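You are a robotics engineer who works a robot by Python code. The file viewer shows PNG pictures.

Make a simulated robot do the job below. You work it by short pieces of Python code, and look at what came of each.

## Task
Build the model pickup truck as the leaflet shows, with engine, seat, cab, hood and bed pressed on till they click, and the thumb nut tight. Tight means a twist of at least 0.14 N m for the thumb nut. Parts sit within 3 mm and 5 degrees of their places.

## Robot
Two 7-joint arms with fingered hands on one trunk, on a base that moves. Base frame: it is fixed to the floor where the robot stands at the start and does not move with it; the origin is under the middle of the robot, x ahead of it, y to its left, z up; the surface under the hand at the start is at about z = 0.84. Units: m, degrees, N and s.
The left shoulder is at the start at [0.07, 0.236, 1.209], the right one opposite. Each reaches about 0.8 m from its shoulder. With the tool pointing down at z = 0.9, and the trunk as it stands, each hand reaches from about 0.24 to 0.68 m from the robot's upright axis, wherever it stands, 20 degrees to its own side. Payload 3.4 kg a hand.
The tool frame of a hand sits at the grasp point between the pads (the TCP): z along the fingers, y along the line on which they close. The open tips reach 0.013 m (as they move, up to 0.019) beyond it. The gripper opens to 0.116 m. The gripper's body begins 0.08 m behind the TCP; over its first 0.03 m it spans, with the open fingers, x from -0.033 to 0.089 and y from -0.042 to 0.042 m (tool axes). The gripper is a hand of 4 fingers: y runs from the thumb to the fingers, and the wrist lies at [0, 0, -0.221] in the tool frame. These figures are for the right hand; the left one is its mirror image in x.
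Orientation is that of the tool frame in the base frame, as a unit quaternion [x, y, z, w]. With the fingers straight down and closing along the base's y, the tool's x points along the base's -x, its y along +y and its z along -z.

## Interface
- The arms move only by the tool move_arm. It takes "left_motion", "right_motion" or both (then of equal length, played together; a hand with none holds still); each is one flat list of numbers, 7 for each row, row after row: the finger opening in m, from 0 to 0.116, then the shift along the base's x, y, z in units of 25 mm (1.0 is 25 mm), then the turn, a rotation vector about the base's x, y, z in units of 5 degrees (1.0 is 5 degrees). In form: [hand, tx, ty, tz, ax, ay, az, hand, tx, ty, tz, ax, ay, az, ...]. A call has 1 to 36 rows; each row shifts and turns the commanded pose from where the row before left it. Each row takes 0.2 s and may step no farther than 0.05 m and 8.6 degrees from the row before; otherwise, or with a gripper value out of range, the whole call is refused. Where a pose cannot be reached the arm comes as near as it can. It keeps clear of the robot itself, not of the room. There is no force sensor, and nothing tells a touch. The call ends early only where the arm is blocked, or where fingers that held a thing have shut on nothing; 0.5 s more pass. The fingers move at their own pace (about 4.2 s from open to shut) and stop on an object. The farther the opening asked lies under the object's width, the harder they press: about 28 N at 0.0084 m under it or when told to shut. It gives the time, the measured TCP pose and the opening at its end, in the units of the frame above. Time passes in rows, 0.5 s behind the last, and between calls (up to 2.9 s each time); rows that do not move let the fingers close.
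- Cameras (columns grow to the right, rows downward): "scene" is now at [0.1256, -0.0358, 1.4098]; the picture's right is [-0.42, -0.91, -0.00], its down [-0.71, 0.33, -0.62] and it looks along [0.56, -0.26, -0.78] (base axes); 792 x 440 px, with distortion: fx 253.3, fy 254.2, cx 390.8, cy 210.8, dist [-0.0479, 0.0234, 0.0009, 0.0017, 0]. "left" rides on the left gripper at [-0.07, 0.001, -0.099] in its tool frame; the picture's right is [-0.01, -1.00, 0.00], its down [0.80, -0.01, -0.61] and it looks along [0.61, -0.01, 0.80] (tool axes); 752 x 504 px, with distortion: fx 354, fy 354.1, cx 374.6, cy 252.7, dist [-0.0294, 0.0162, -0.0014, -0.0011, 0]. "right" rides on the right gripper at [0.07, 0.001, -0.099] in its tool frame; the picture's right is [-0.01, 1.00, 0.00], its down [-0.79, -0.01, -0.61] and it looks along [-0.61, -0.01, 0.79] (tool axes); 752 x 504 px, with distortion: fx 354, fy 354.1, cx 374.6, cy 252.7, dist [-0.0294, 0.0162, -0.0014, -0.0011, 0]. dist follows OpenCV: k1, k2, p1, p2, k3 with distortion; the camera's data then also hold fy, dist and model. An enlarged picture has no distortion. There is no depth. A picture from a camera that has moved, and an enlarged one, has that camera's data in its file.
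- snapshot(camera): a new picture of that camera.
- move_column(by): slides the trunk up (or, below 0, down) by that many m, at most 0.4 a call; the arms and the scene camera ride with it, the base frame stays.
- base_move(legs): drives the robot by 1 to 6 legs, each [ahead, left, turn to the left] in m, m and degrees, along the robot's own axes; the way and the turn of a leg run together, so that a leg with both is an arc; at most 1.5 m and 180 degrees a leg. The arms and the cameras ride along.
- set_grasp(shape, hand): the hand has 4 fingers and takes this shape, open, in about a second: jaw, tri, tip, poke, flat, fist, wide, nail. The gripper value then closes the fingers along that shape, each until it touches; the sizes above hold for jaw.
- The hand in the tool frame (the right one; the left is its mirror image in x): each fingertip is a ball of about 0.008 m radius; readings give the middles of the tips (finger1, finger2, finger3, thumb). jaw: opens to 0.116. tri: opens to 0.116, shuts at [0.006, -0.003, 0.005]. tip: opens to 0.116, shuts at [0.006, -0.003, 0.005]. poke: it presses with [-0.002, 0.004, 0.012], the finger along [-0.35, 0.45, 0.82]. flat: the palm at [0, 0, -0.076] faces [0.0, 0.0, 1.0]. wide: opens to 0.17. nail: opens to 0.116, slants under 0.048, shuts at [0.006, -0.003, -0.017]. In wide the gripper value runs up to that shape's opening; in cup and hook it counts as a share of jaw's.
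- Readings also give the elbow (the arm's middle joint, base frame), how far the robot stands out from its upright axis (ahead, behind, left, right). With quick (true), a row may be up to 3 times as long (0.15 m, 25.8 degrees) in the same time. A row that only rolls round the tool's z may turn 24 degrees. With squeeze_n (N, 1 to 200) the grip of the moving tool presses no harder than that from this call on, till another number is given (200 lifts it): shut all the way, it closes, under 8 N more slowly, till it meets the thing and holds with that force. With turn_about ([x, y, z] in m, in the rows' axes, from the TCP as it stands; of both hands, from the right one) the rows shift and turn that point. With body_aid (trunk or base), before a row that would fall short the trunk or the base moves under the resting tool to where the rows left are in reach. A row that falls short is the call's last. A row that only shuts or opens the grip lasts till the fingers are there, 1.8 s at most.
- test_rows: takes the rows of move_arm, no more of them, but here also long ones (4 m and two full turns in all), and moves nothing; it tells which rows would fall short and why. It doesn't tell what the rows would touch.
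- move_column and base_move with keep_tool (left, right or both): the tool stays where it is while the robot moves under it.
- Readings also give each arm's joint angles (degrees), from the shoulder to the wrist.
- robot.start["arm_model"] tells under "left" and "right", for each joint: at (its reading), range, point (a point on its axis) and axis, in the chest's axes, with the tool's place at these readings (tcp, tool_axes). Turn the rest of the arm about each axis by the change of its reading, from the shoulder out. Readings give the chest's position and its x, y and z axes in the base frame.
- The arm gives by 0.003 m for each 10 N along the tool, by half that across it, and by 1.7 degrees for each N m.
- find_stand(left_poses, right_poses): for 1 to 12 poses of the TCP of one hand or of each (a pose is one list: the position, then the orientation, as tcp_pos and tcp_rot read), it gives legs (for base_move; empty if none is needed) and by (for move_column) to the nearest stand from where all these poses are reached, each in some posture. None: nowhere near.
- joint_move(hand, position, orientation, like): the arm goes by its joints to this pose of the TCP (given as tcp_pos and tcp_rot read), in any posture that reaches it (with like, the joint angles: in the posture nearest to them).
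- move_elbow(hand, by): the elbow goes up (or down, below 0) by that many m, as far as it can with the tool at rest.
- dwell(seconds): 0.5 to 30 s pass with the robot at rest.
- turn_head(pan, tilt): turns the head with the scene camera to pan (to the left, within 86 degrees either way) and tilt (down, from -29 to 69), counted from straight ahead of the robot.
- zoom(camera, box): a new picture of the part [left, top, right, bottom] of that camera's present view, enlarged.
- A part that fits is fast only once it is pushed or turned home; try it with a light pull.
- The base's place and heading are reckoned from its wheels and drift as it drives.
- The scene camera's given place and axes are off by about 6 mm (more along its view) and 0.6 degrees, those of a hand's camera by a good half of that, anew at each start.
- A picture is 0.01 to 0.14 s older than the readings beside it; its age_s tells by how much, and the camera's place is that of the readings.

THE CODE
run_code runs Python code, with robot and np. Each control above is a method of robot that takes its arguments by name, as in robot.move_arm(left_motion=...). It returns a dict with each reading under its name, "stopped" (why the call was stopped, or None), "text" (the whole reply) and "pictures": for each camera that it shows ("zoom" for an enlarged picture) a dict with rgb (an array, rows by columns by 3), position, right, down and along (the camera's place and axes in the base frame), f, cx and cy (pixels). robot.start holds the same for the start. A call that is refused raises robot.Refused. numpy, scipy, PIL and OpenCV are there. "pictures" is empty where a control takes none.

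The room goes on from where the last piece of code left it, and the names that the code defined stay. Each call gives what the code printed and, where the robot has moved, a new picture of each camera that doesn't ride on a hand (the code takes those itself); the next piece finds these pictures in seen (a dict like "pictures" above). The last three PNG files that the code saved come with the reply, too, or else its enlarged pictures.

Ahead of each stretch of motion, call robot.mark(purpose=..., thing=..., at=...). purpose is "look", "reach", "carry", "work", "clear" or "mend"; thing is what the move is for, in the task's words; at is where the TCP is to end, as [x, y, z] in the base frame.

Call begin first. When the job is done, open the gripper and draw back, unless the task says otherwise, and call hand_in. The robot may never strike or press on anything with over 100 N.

Request:
begin()

```text
The code runs in /workdir/runs/start0.
time_s: 0.0
left_tcp_pos: [0.5181, -0.0288, 1.079]
left_tcp_rot: [-0.001, 1.0, 0.001, -0.001]
left_gripper_width: 0.1157
left_shape: jaw
left_fingertips: [[-0.0194, 0.066, 0.0059], [0.0195, 0.0669, 0.0052], [0.0194, -0.0658, 0.0049], [-0.0195, -0.0666, 0.0052]]
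left_joint angles: [96.0, 1.8, -80.7, 61.4, -89.3, 101.1, -29.8]
left_elbow: [0.3387, 0.2156, 1.2442]
right_tcp_pos: [0.3841, -0.3849, 1.1268]
right_tcp_rot: [0.001, 1.0, 0.0, -0.001]
right_gripper_width: 0.1158
right_shape: jaw
right_fingertips: [[0.0188, 0.0663, 0.0049], [-0.0187, 0.0657, 0.0048], [-0.0196, -0.066, 0.005], [0.019, -0.0662, 0.005]]
right_joint angles: [3.0, 118.0, 7.4, 111.5, -60.3, 88.9, 112.3]
right_elbow: [0.0918, -0.4757, 1.3436]
trunk travel left (down, up): [-0.716, 0.224]
robot x, y, heading: [0.0023, 0.0008, 0.1]
stands out: [0.614, 0.263, 0.291, 0.552]
chest position: [0.0031, -0.0017, 1.2088]
chest axes: [[1.0, 0.0, -0.0026], [0.0, 1.0, 0.0016], [0.0026, -0.0016, 1.0]]
head pan, tilt: [-25.0, 51.3]
at 0 s; pictures: scene
```

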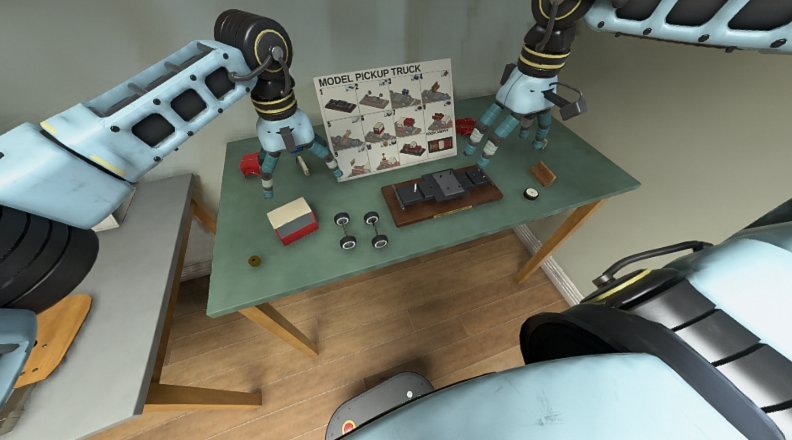

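```python
from PIL import Image
import cv2
def save(p,name):
    Image.fromarray(np.asarray(p['rgb']).astype(np.uint8)).save(name)
r=robot.zoom(camera='scene',box=[305,50,465,190]); p=r['pictures']['zoom']; print(r['text']); print(p['rgb'].shape,{k:v for k,v in p.items() if k!='rgb'})
save(p,'leaf.png')
print(robot.start.keys()); print(robot.start['arm_model'])
```

```text
3.08 times; it has an f, cx and cy of its own
(441, 792, 3) {'position': array([ 0.1256, -0.0358,  1.4098]), 'right': array([-4.230e-01, -9.061e-01, -3.000e-04]), 'down': array([-0.7089,  0.3312, -0.6227]), 'along': array([ 0.5643, -0.2632, -0.7825]), 'f': 780.1, 'cx': 415.2, 'cy': 504.4, 'age_s': 0.033}
dict_keys(['stopped', 'text', 'time_s', 'left_tcp_pos', 'left_tcp_rot', 'left_gripper_width', 'left_shape', 'left_fingertips', 'left_joint angles', 'left_elbow', 'right_tcp_pos', 'right_tcp_rot', 'right_gripper_width', 'right_shape', 'right_fingertips', 'right_joint angles', 'right_elbow', 'trunk travel left (down, up)', 'robot x, y, heading', 'stands out', 'chest position', 'chest axes', 'head pan, tilt', 'pictures', 'arm_model'])
{'left': {'at': [96.04, 1.82, -80.68, 61.44, -89.26, 101.14, -29.81], 'range': [[-66.0, 170.0], [-23.0, 147.0], [-147.0, 147.0], [2.0, 144.0], [-164.0, 164.0], [-115.0, 115.0], [-172.0, 172.0]], 'point': [[0.0669, 0.1711, 0.0], [0.0669, 0.238, -0.0001], [0.1484, 0.2406, 0.0087], [0.339, 0.2184, 0.0341], [0.4112, 0.1501, 0.0537], [0.5117, -0.0255, 0.0944], [0.5119, -0.0256, 0.0394]], 'axis': [[0.0, -1.0, 0.0016], [-0.1077, 0.0016, 0.9942], [-0.9937, -0.0319, -0.1076], [0.1114, -0.1634, -0.9803], [-0.487, 0.8508, -0.1972], [0.8676, 0.4972, 0.0026], [-0.0042, 0.0022, 1.0]], 'slides': [False, False, False, False, False, False, False], 'tcp': [0.5126, -0.026, -0.1271], 'tool_axes':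 [[-1.0, -0.0001, -0.0042], [-0.0001, 1.0, -0.0022], [0.0042, -0.0022, -1.0]]}, 'right': {'at': [3.04, 117.95, 7.37, 111.5, -60.3, 88.94, 112.32], 'range': [[-66.0, 170.0], [-23.0, 147.0], [-147.0, 147.0], [2.0, 144.0], [-164.0, 164.0], [-115.0, 115.0], [-172.0, 172.0]], 'point': [[0.0669, -0.1673, 0.0005], [0.0669, -0.2342, 0.0006], [0.0647, -0.3066, 0.0391], [0.0879, -0.4739, 0.1338], [0.1874, -0.4599, 0.1466], [0.3783, -0.3815, 0.1434], [0.3785, -0.3816, 0.0884]], 'axis': [[0.0, -1.0, 0.0016], [-0.9984, -0.0001, -0.0557], [-0.0261, -0.8826, 0.4694], [-0.1768, 0.4662, 0.8668], [0.925, 0.3797, -0.0155], [-0.3798, 0.9251, -0.0035], [0.0042, -0.0021, -1.0]], 'slides': [False, False, False, False, False, False, False], 'tcp': [0.3792, -0.382, -0.078], 'tool_axes': [[-1.0, 0.0, -0.0042], [0.0, 1.0, -0.0021], [0.0042, -0.0021, -1.0]]}}
at 0 s; pictures: leaf.png
```

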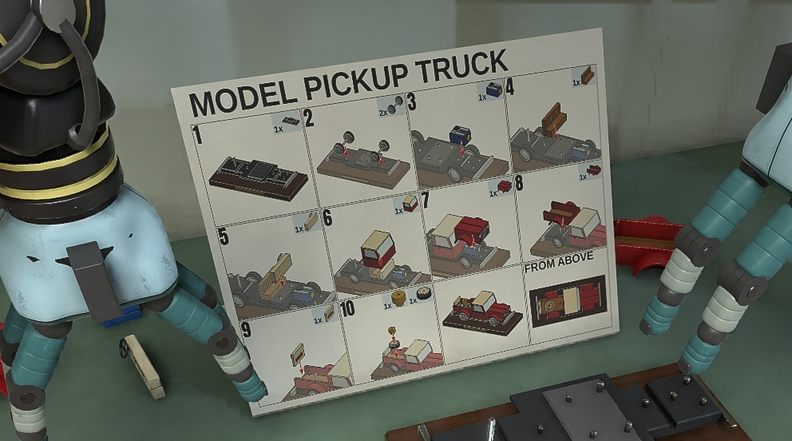

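```python
def Z(cam,box,name=None,scale=1):
    r=robot.zoom(camera=cam,box=box); p=r['pictures']['zoom']
    if name:
        im=Image.fromarray(np.asarray(p['rgb']).astype(np.uint8))
        if scale!=1: im=im.resize((int(im.width*scale),int(im.height*scale)),Image.LANCZOS)
        im.save(name)
    return p
a=Z('scene',[318,78,392,119],'a.png',1.7)
b=Z('scene',[384,68,458,109],'b.png',1.7)
c=Z('scene',[322,112,396,153],'c.png',1.7)
```

```text
at 0 s; pictures: a.png, b.png, c.png
```

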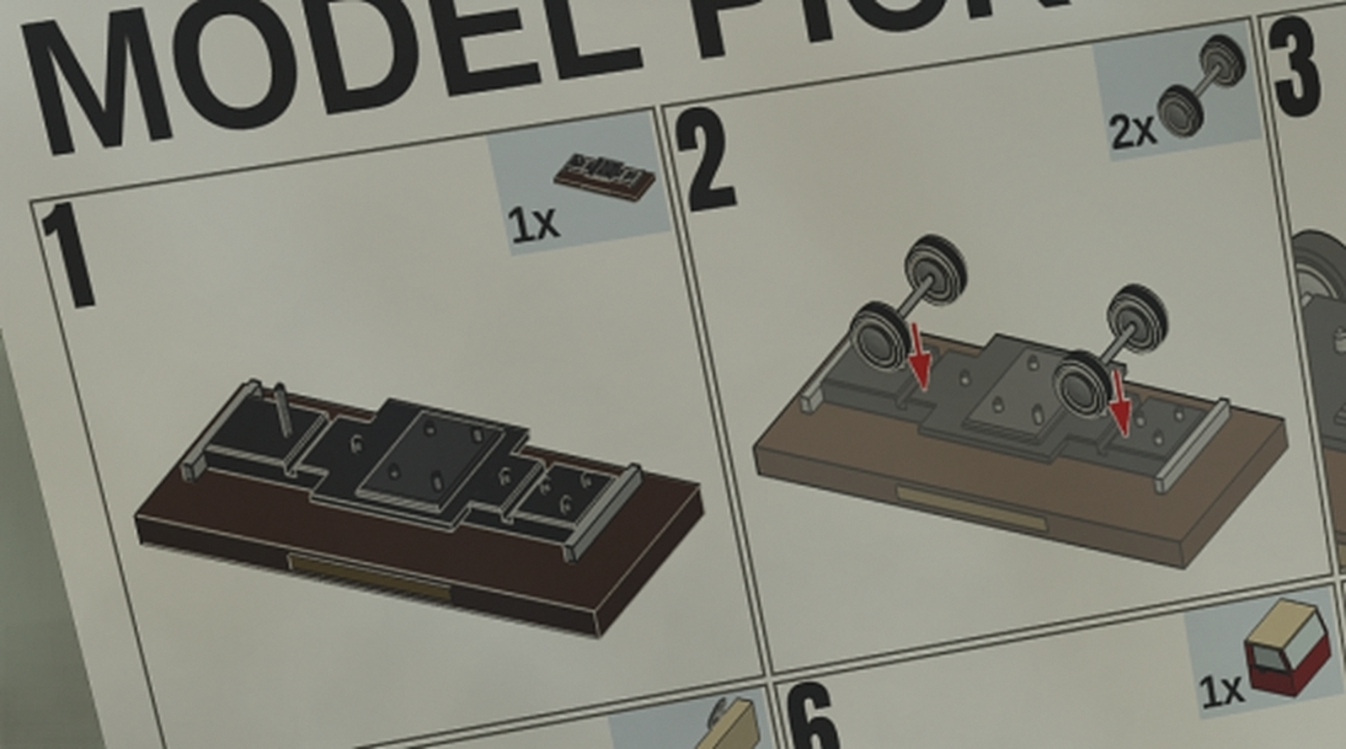

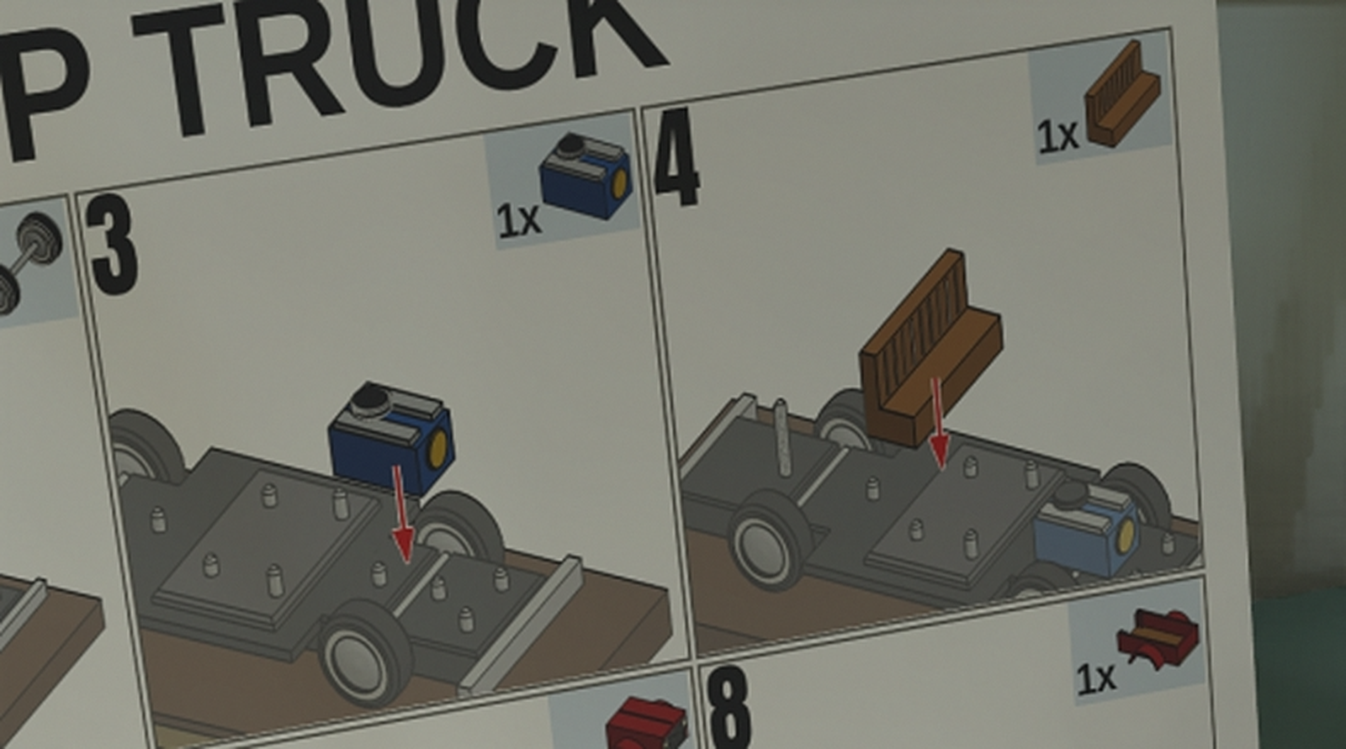

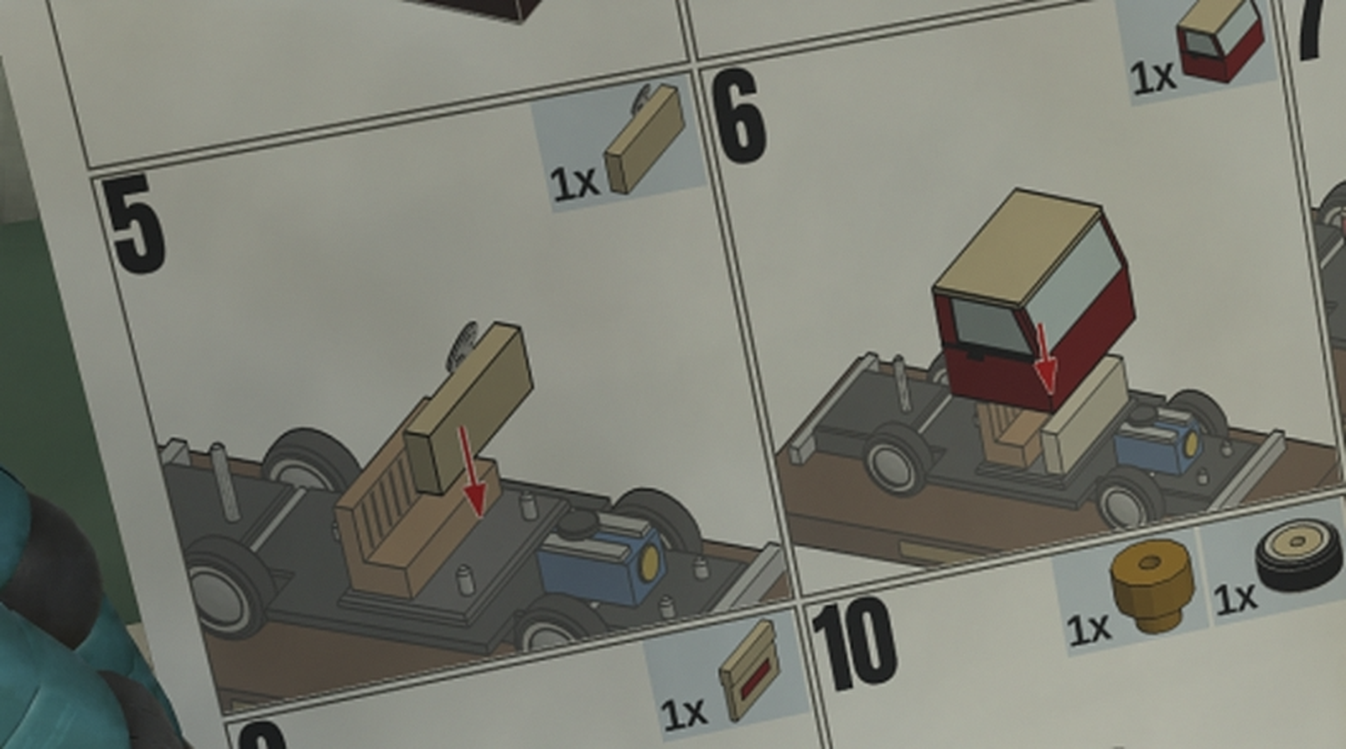

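```python
a=Z('scene',[388,100,462,141],'a.png',1.7)
b=Z('scene',[330,141,404,182],'b.png',1.7)
c=Z('scene',[390,128,464,169],'c.png',1.7)
```

```text
at 0 s; pictures: a.png, b.png, c.png
```

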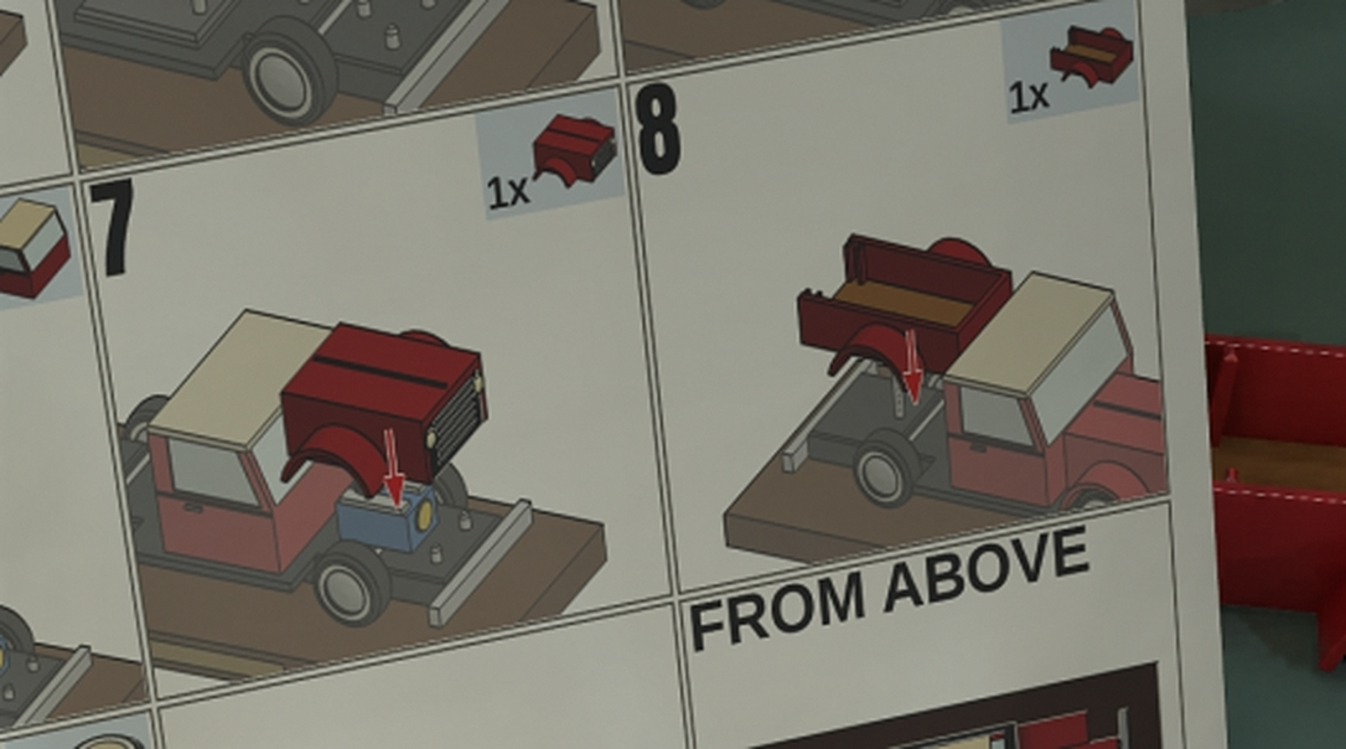

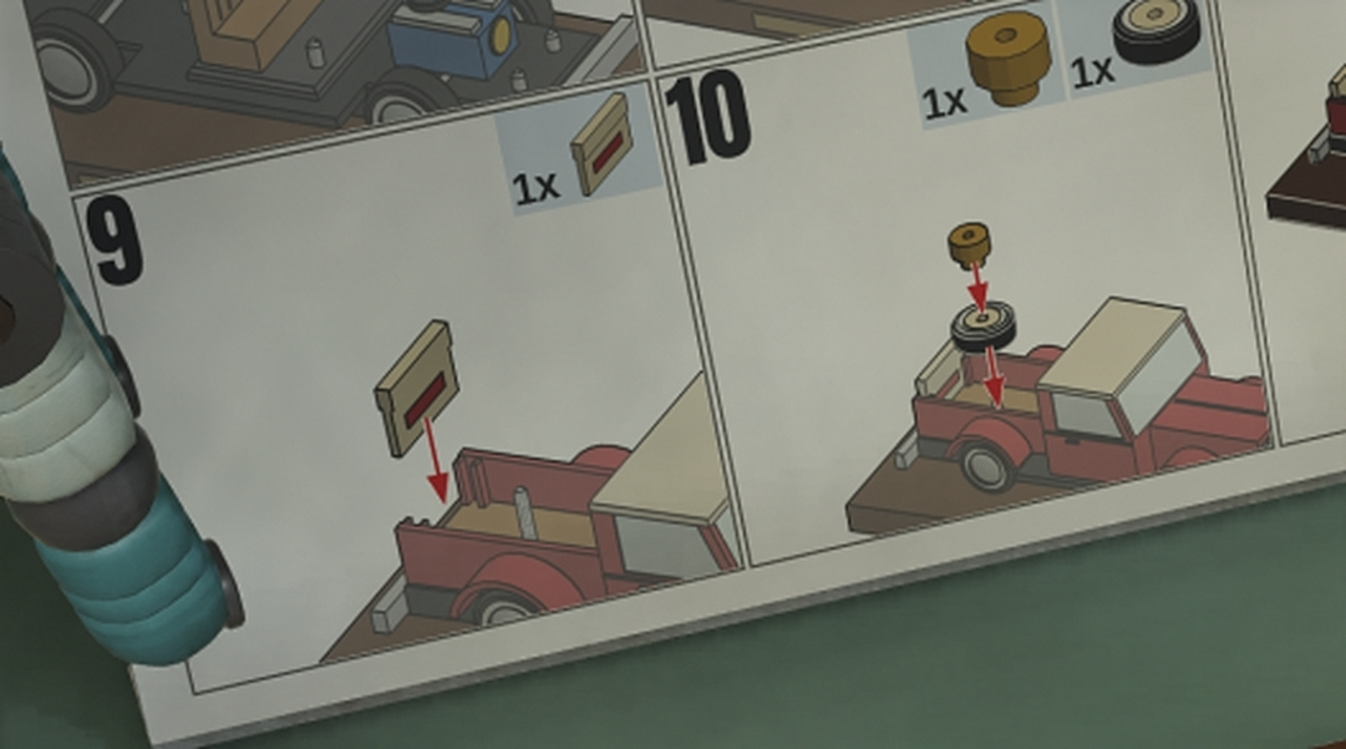

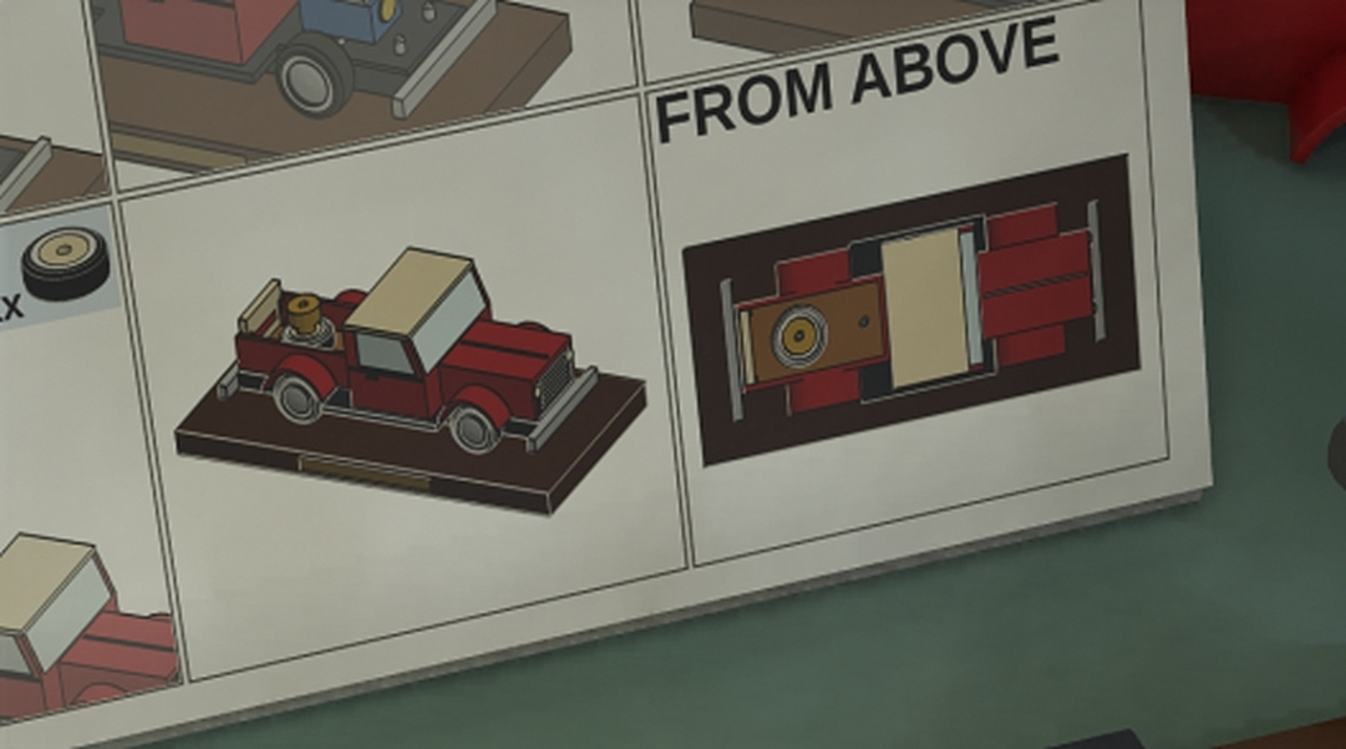

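```python
S0=robot.snapshot(camera='scene')['pictures']['scene']
L0=robot.snapshot(camera='left')['pictures']['left']
R0=robot.snapshot(camera='right')['pictures']['right']
for p in (S0,L0,R0): print({k:v for k,v in p.items() if k!='rgb'})
def savez(p,name,scale=1.6):
    im=Image.fromarray(np.asarray(p['rgb']).astype(np.uint8)); im.resize((int(im.width*scale),int(im.height*scale)),Image.LANCZOS).save(name)
savez(L0,'a.png');savez(R0,'b.png')
c=Z('scene',[200,100,650,350],'c.png',1.7)
```

```text
{'position': array([ 0.1256, -0.0358,  1.4098]), 'right': array([-4.230e-01, -9.061e-01, -3.000e-04]), 'down': array([-0.7089,  0.3312, -0.6227]), 'along': array([ 0.5643, -0.2632, -0.7825]), 'f': 253.3, 'cx': 390.8, 'cy': 210.8, 'fy': 254.2, 'dist': array([-0.0479,  0.0234,  0.0009,  0.0017,  0.    ]), 'model': 'radial', 'age_s': 0.033}
{'position': array([ 0.5875, -0.0285,  1.1775]), 'right': array([ 0.0079, -1.    , -0.002 ]), 'down': array([-0.7938, -0.0075,  0.6081]), 'along': array([-0.6081, -0.0032, -0.7938]), 'f': 354.0, 'cx': 374.6, 'cy': 252.7, 'fy': 354.1, 'dist': array([-0.0294,  0.0162, -0.0014, -0.0011,  0.    ]), 'model': 'radial', 'age_s': 0.038}
{'position': array([ 0.3159, -0.3862,  1.2273]), 'right': array([0.0083, 1.    , 0.0028]), 'down': array([ 0.797 , -0.0083,  0.6041]), 'along': array([ 0.604 , -0.0027, -0.797 ]), 'f': 354.0, 'cx': 374.6, 'cy': 252.7, 'fy': 354.1, 'dist': array([-0.0294,  0.0162, -0.0014, -0.0011,  0.    ]), 'model': 'radial', 'age_s': 0.036}
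at 0 s; pictures: a.png, b.png, c.png
```

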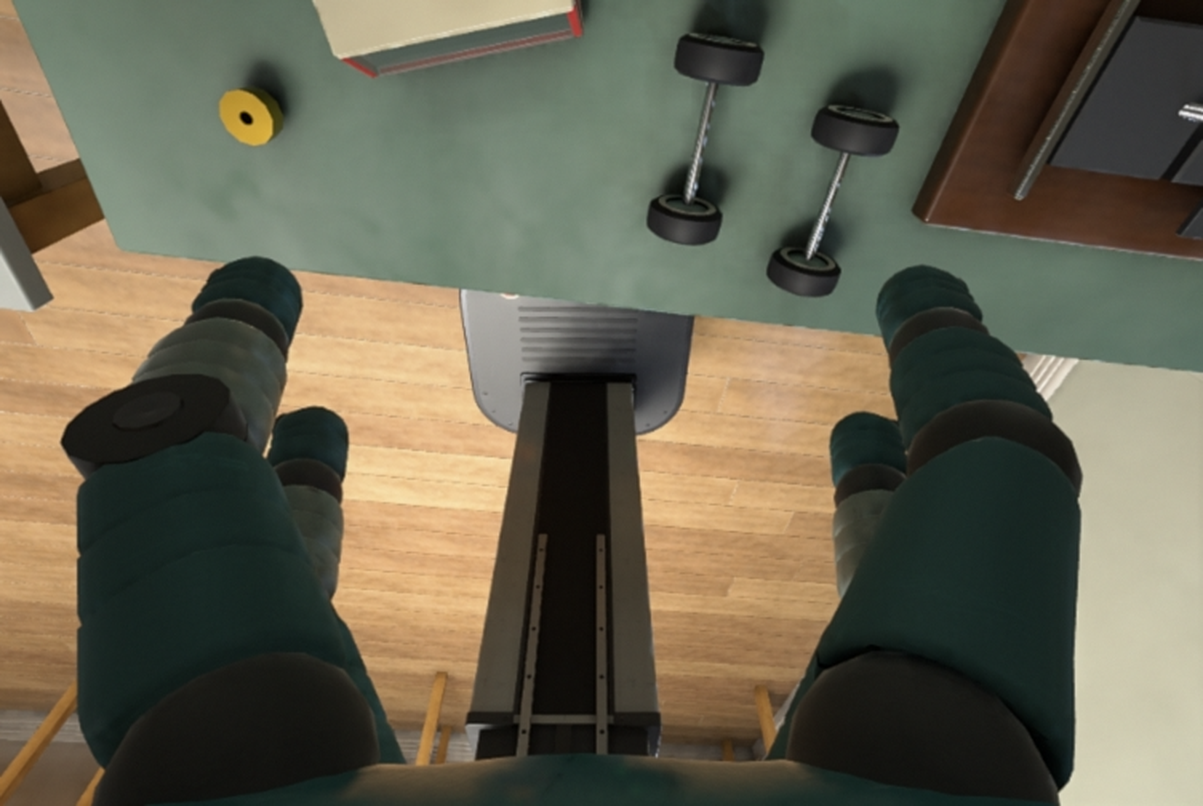

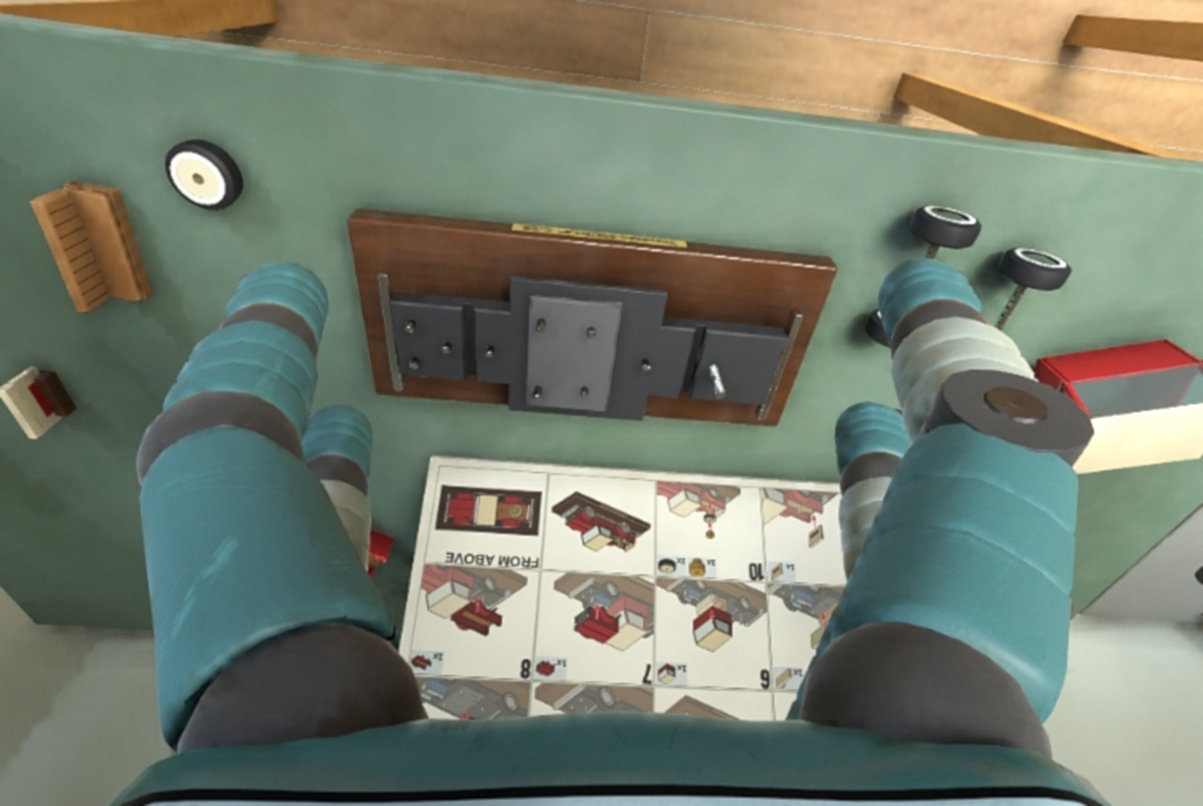

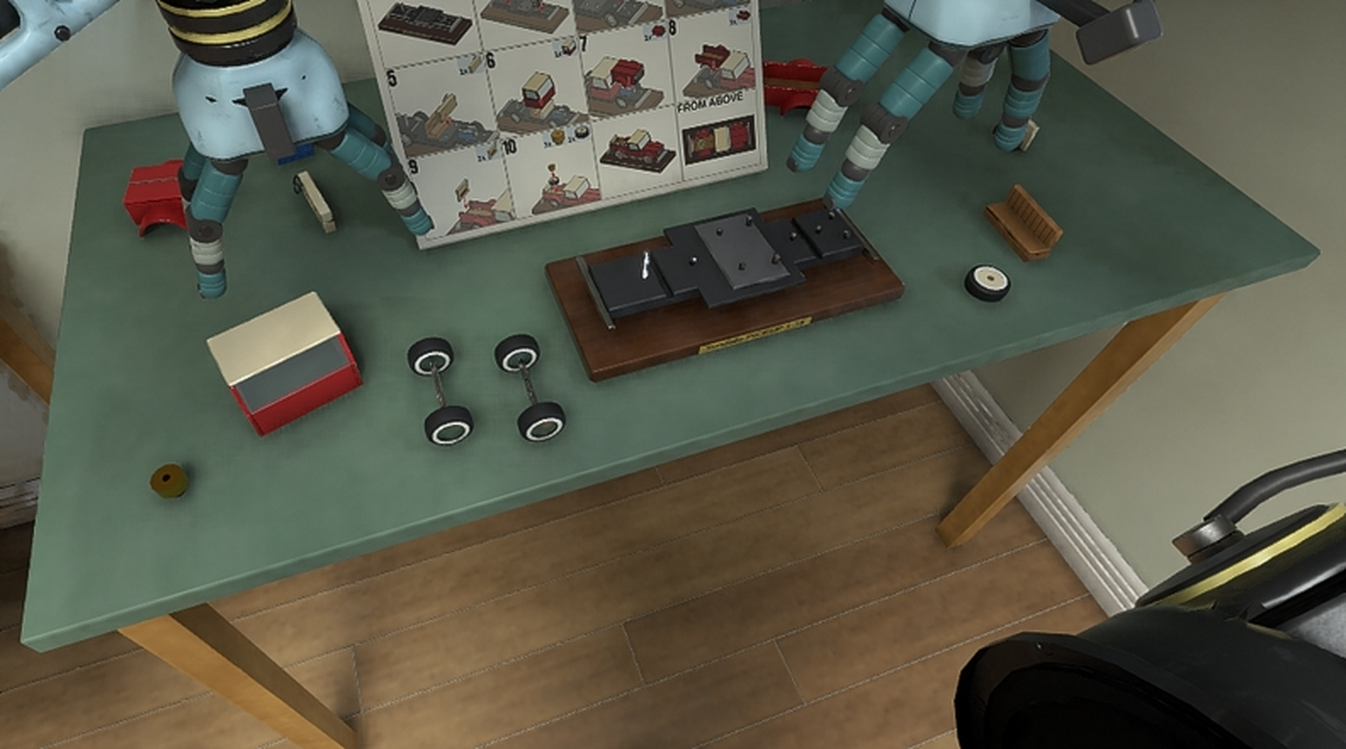

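```python
from scipy.spatial.transform import Rotation as Rot
from PIL import ImageDraw
np.set_printoptions(precision=4,suppress=True,linewidth=160)
def camR(p):
    M=np.array([p['right'],p['down'],p['along']]).T
    U,_,Vt=np.linalg.svd(M); return U@Vt
def ray(p,u,v):
    fy=p.get('fy',p['f'])
    if p.get('dist') is not None and 'dist' in p:
        K=np.array([[p['f'],0,p['cx']],[0,fy,p['cy']],[0,0,1.]])
        x,y=cv2.undistortPoints(np.array([[[u,v]]],float),K,np.array(p['dist'],float))[0,0]
    else: x,y=(u-p['cx'])/p['f'],(v-p['cy'])/fy
    d=camR(p)@np.array([x,y,1.]); return np.array(p['position'],float),d/np.linalg.norm(d)
def onz(p,u,v,z):
    o,d=ray(p,u,v); return o+d*(z-o[2])/d[2]
def proj(p,X):
    X=np.atleast_2d(np.array(X,float)); c=(X-p['position'])@camR(p)
    x,y=c[:,0]/c[:,2],c[:,1]/c[:,2]
    if 'dist' in p:
        k1,k2,p1,p2,k3=p['dist']; r2=x*x+y*y; f=1+k1*r2+k2*r2**2+k3*r2**3
        x,y=x*f+2*p1*x*y+p2*(r2+2*x*x), y*f+p1*(r2+2*y*y)+2*p2*x*y
    return np.stack([p['f']*x+p['cx'],p.get('fy',p['f'])*y+p['cy']],1)
def tri(obs):
    A=np.zeros((3,3));b=np.zeros(3);rs=[]
    for p,u,v in obs:
        o,d=ray(p,u,v);M=np.eye(3)-np.outer(d,d);A+=M;b+=M@o;rs.append((o,M))
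    X=np.linalg.solve(A,b); return X,[float(np.linalg.norm(M@(X-o))) for o,M in rs]
def up(p,s):
    q=dict(p); im=Image.fromarray(np.asarray(p['rgb']).astype(np.uint8)); W,H=int(round(im.width*s)),int(round(im.height*s))
    sx,sy=W/im.width,H/im.height
    q['rgb']=np.array(im.resize((W,H),Image.BICUBIC)); q['f']=p['f']*sx; q['fy']=p.get('fy',p['f'])*sy; q['cx']=(p['cx']+.5)*sx-.5; q['cy']=(p['cy']+.5)*sy-.5
    return q
def show(p,name,gamma=1.0,pts=None,grid=True,lines=None):
    a=np.asarray(p['rgb']).astype(float)
    if gamma!=1: a=255*(a/255)**gamma
    im=Image.fromarray(a.clip(0,255).astype(np.uint8)); d=ImageDraw.Draw(im)
    if grid:
        for x in range(0,im.width,100): d.line([(x,0),(x,8)],fill=(255,255,0)); d.text((x+2,8),str(x),fill=(255,255,0))
        for y in range(100,im.height,100): d.line([(0,y),(8,y)],fill=(255,255,0)); d.text((10,y-4),str(y),fill=(255,255,0))
    if pts is not None:
        for i,(u,v) in enumerate(proj(p,pts)):
            d.line([(u-5,v),(u+5,v)],fill=(0,255,0)); d.line([(u,v-5),(u,v+5)],fill=(0,255,0)); d.text((u+4,v+4),str(i),fill=(0,255,0))
    if lines is not None:
        for l in lines:
            q=proj(p,l); d.line([tuple(x) for x in q],fill=(0,255,255))
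    im.save(name)
def ZZ(cam,box,name=None,s=1.6,gamma=1.0,**k):
    p=up(robot.zoom(camera=cam,box=[float(b) for b in box])['pictures']['zoom'],s)
    if name: show(p,name,gamma,**k)
    return p
sc1=ZZ('scene',[376,158,508,231],'a.png',gamma=.65)
rc1=ZZ('right',[210,120,380,275],'b.png',gamma=.75)
rc2=ZZ('right',[365,125,535,280],'c.png',gamma=.75)
for p in (sc1,rc1,rc2): print(p['rgb'].shape,p['f'])
```

```text
(706, 1267, 3) 2411.4593434343433
(805, 1203, 3) 1829.2958776595744
(805, 1203, 3) 1826.4163563829786
at 0 s; pictures: a.png, b.png, c.png
```

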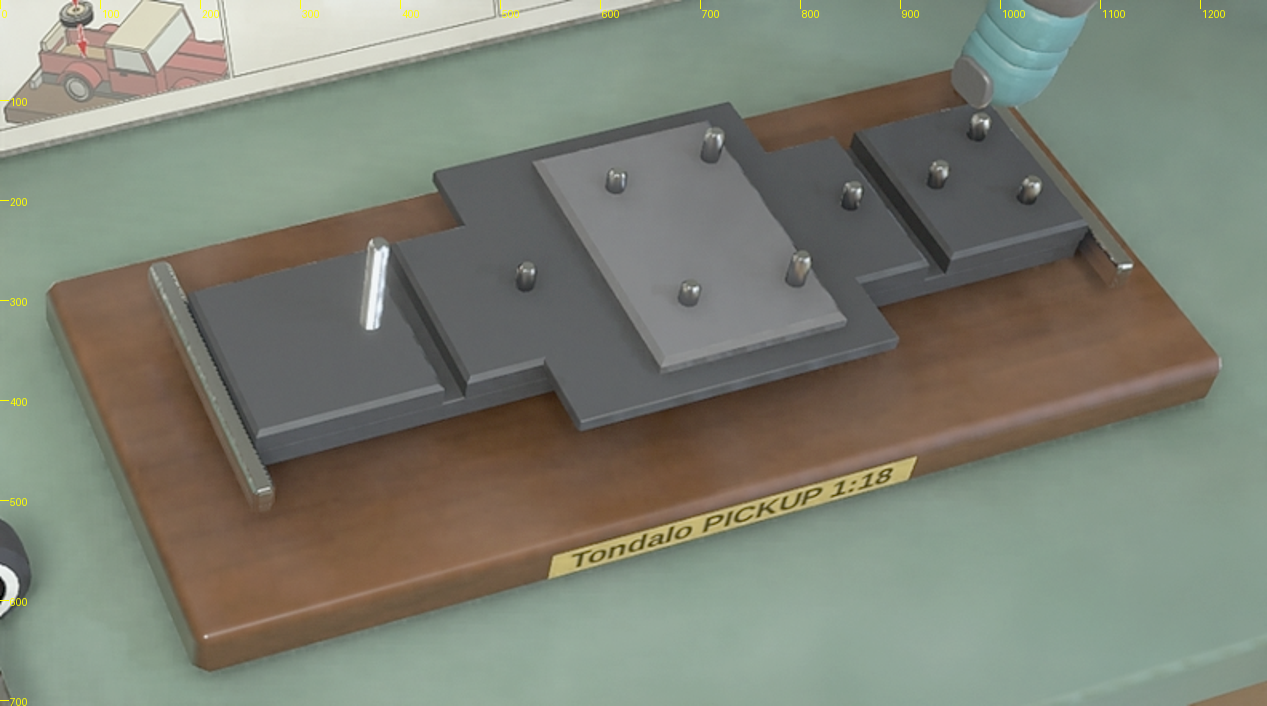

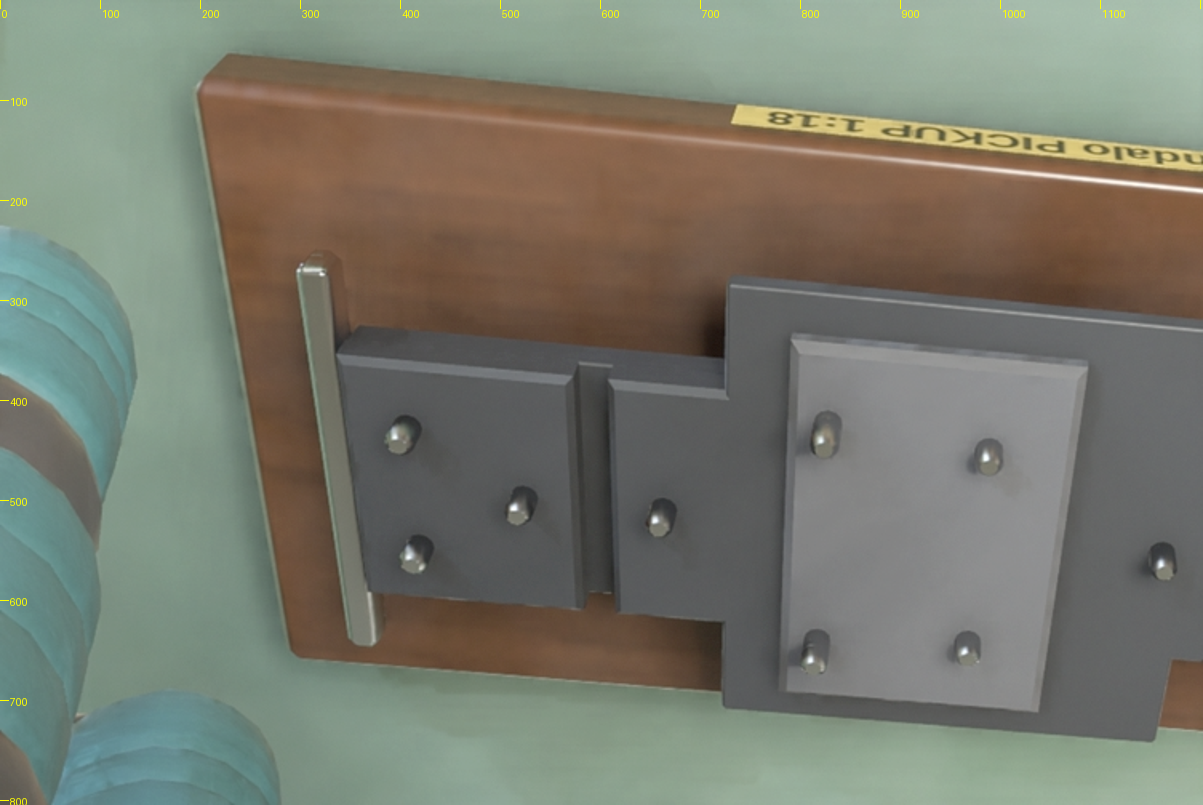

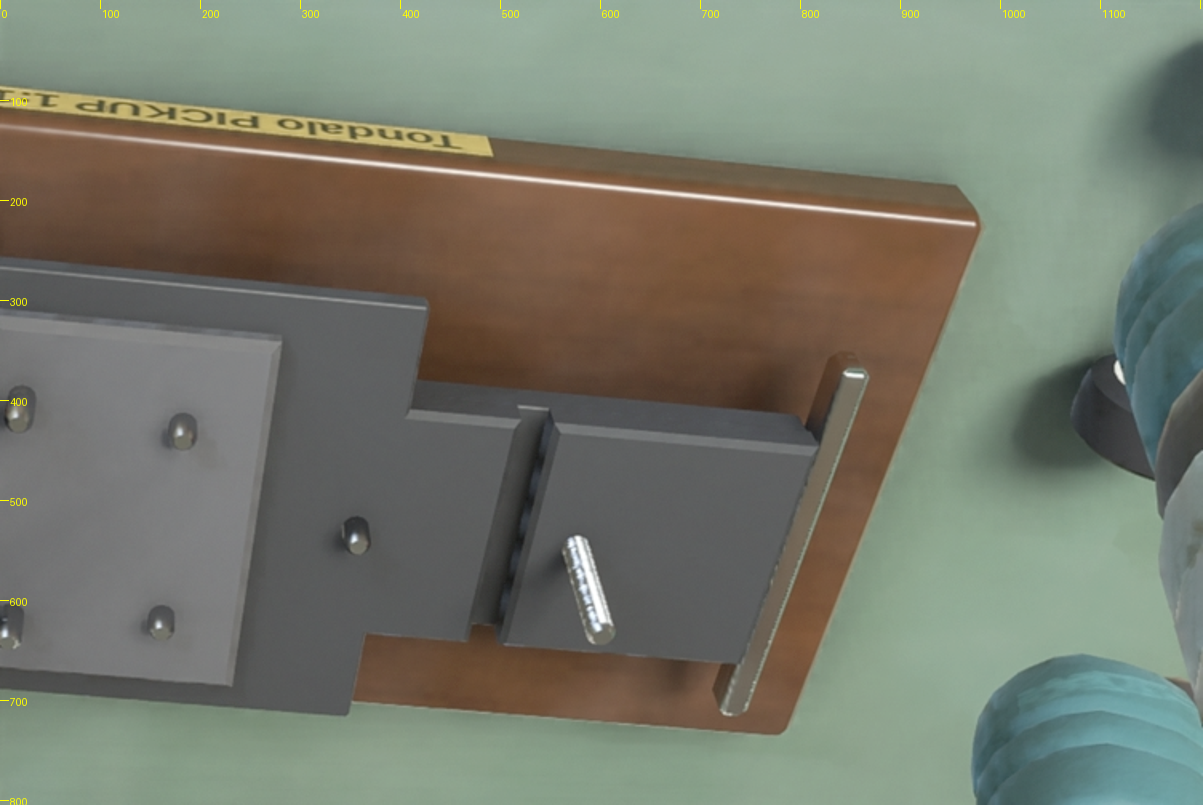

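```python
F={'hoodN':[(sc1,1031,181),(rc1,397,442)],'hoodF':[(sc1,981,118),(rc1,412,563)],'engF':[(sc1,940,165),(rc1,518,514)],'engR':[(sc1,854,186),(rc1,659,525)],
'dashN':[(sc1,802,256),(rc1,824,448)],'dashF':[(sc1,715,133),(rc1,814,664)],'seatN':[(sc1,691,286),(rc1,989,464)],'seatF':[(sc1,617,174),(rc1,968,656)],
'bedpin':[(sc1,527,267),(rc2,358,543)],'stud':[(sc1,379,243),(rc2,601,633)],
'plRN':[(sc1,581,422),(rc2,427,308)],'plFN':[(sc1,898,338),(rc1,729,286)],'plFF':[(sc1,730,102),(rc1,723,707)],'plRF':[(sc1,434,172),(rc2,348,715)],
'baseRNbot':[(sc1,205,672),(rc2,958,185)],'baseFNbot':[(sc1,1207,396),(rc1,228,54)],'labR':[(sc1,548,578),(rc2,489,137)],'labF':[(sc1,912,477),(rc1,738,105)]}
P={}
for k,o in F.items():
    P[k],e=tri(o); print(k,P[k],np.round(e,4))
s2=ZZ('scene',[228,135,330,192],'a.png',gamma=.7)
s3=ZZ('scene',[240,190,400,279],'b.png',gamma=.7)
s4=ZZ('scene',[445,105,575,205],'c.png',gamma=.7)
```

```text
hoodN [ 0.5058 -0.5178  0.8866] [0.0012 0.0012]
hoodF [ 0.5348 -0.5202  0.8883] [0.0015 0.0015]
engF [ 0.5219 -0.4944  0.8892] [0.0014 0.0014]
engR [ 0.5249 -0.4642  0.8897] [0.0012 0.0012]
dashN [ 0.5014 -0.4264  0.8975] [0.0016 0.0016]
dashF [ 0.5562 -0.4322  0.8982] [0.0013 0.0013]
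seatN [ 0.5079 -0.3926  0.8934] [0.0016 0.0016]
seatF [ 0.5573 -0.398   0.8939] [0.0015 0.0015]
bedpin [ 0.5369 -0.3545  0.8905] [0.0011 0.0011]
stud [ 0.5425 -0.3049  0.9168] [0.0012 0.0012]
plRN [ 0.4842 -0.342   0.8817] [0.0017 0.0017]
plFN [ 0.4732 -0.4452  0.8806] [0.0017 0.0017]
plFF [ 0.5798 -0.4569  0.8826] [0.0015 0.0015]
plRF [ 0.5913 -0.3541  0.8829] [0.0012 0.0012]
baseRNbot [ 0.4776 -0.2195  0.8379] [0.001 0.001]
baseFNbot [ 0.4409 -0.5544  0.8342] [0.0013 0.0013]
labR [ 0.4645 -0.3256  0.8394] [0.0015 0.0015]
labF [ 0.4506 -0.446   0.8397] [0.0016 0.0016]
at 0 s; pictures: a.png, b.png, c.png
```

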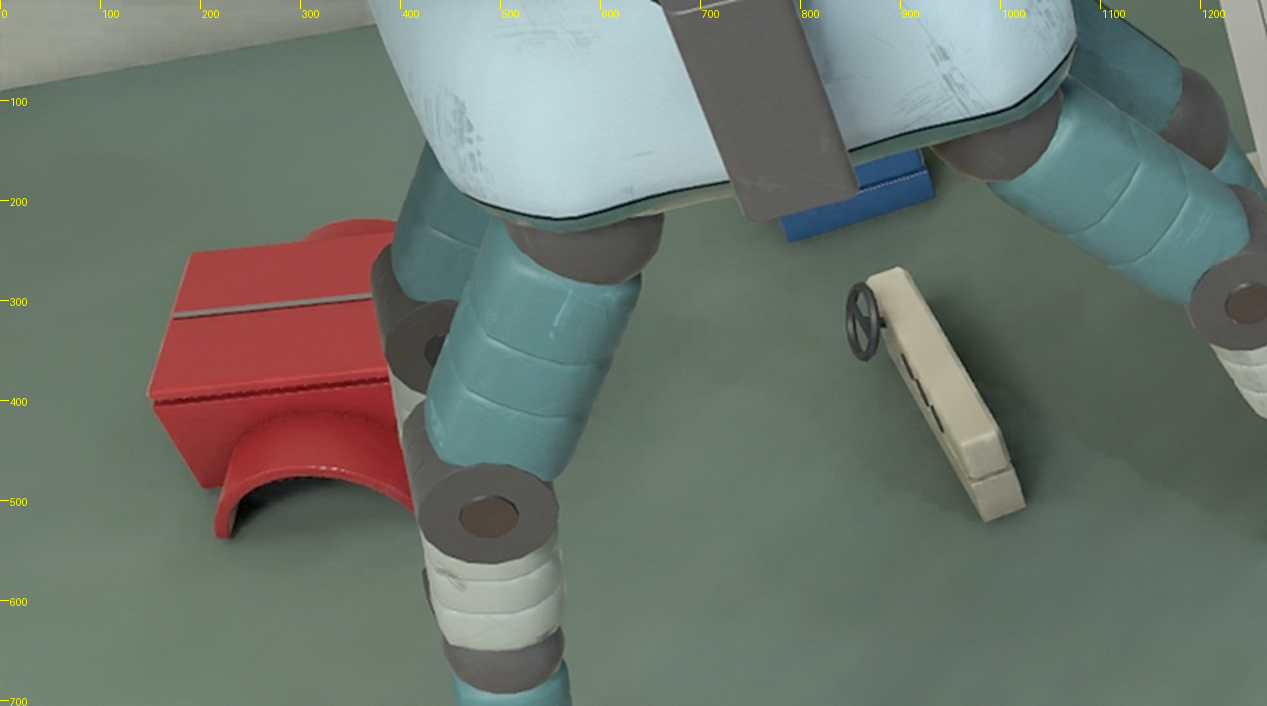

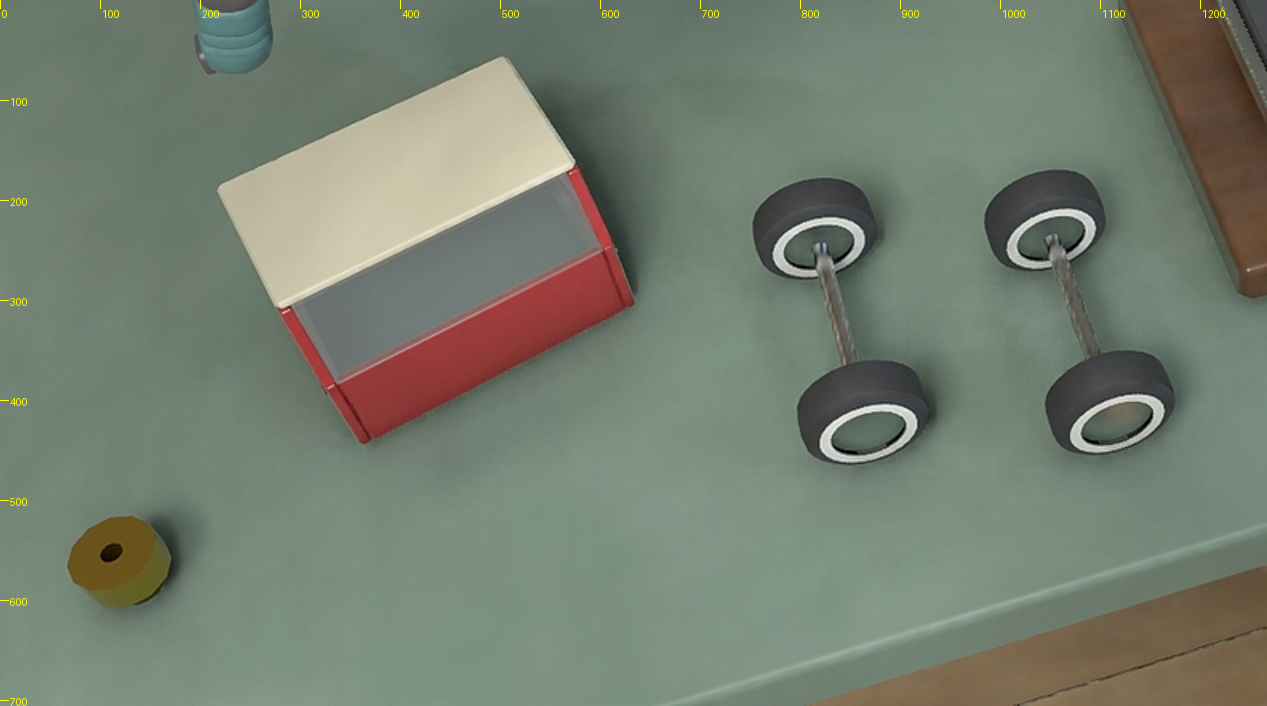

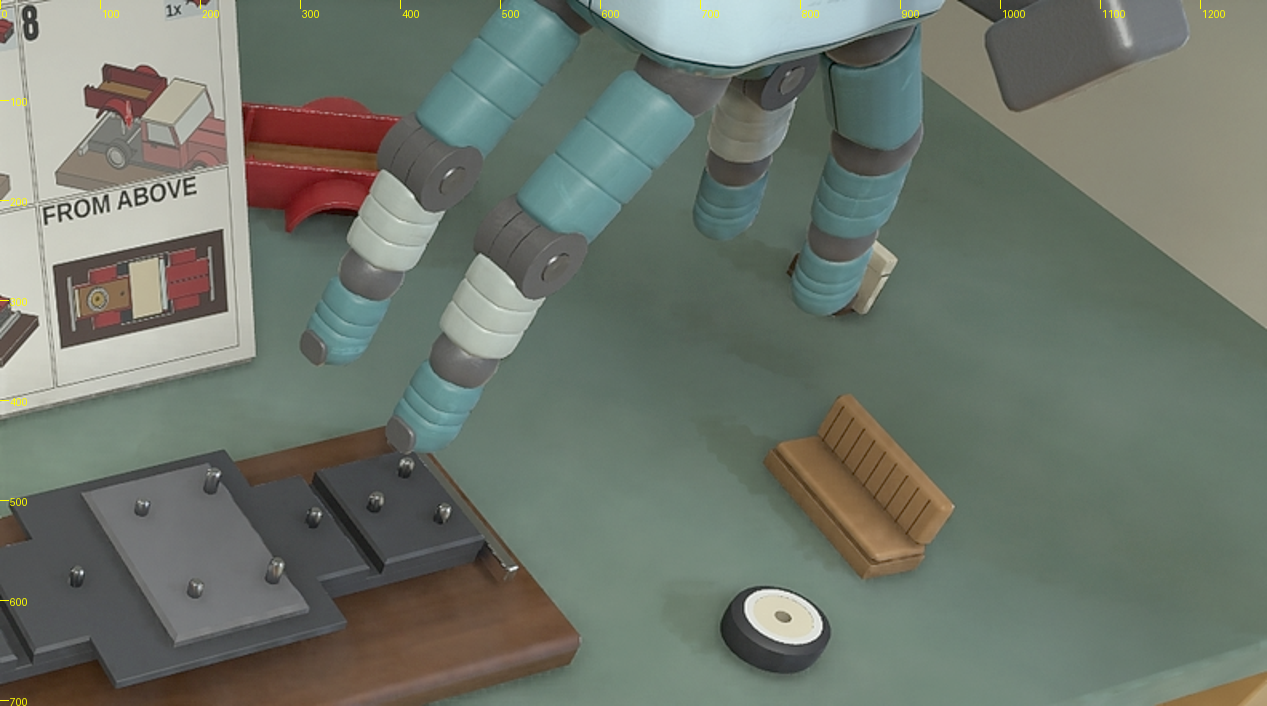

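```python
r3=ZZ('right',[0,75,170,200],'a.png',gamma=.8)
r4=ZZ('right',[0,210,100,290],'b.png',gamma=.8)
l1=ZZ('left',[380,10,600,195],'c.png',gamma=.8)
zt=.838
for n,(p,u,v,z) in {'hood':(s2,300,390,zt+.04),'engine':(s2,860,220,zt),'dash near':(s2,1005,514,zt),'cab1':(s3,364,443,zt),'cab2':(s3,634,303,zt),'nut':(s3,111,552,zt+.022),'ax1':(s3,840,325,zt+.02),'ax2':(s3,1080,310,zt+.02),'bed':(s4,290,232,zt),'tail':(s4,840,300,zt),'seat':(s4,868,580,zt),'spare':(s4,783,616,zt+.016),
 'leafBL':(S0,338,183,zt),'leafBR':(S0,457,156,zt),'tabNL':(S0,207,315,zt),'tabNR':(S0,641,183,zt),'tabFL':(S0,228,142,zt),'tabR':(s4,1267,328,zt),'tabR2':(s4,925,75,zt)}.items(): print(n,onz(p,u,v,z))
```

```text
hood [0.8593 0.1103 0.878 ]
engine [ 0.9231 -0.0366  0.838 ]
dash near [ 0.7815 -0.0457  0.838 ]
cab1 [0.5486 0.0733 0.838 ]
cab2 [ 0.566  -0.0231  0.838 ]
nut [0.5261 0.1471 0.86  ]
ax1 [ 0.5124 -0.0841  0.858 ]
ax2 [ 0.4839 -0.1596  0.858 ]
bed [ 0.748 -0.622  0.838]
tail [ 0.5769 -0.8482  0.838 ]
seat [ 0.42   -0.7061  0.838 ]
spare [ 0.4113 -0.6378  0.854 ]
leafBL [ 0.7107 -0.1238  0.838 ]
leafBR [ 0.6615 -0.5415  0.838 ]
tabNL [0.4446 0.266  0.838 ]
tabNR [ 0.3005 -1.0094  0.838 ]
tabFL [1.0996 0.19   0.838 ]
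tabR [ 0.4665 -1.0299  0.838 ]
tabR2 [ 0.7173 -1.0585  0.838 ]
at 0 s; pictures: a.png, b.png, c.png
```

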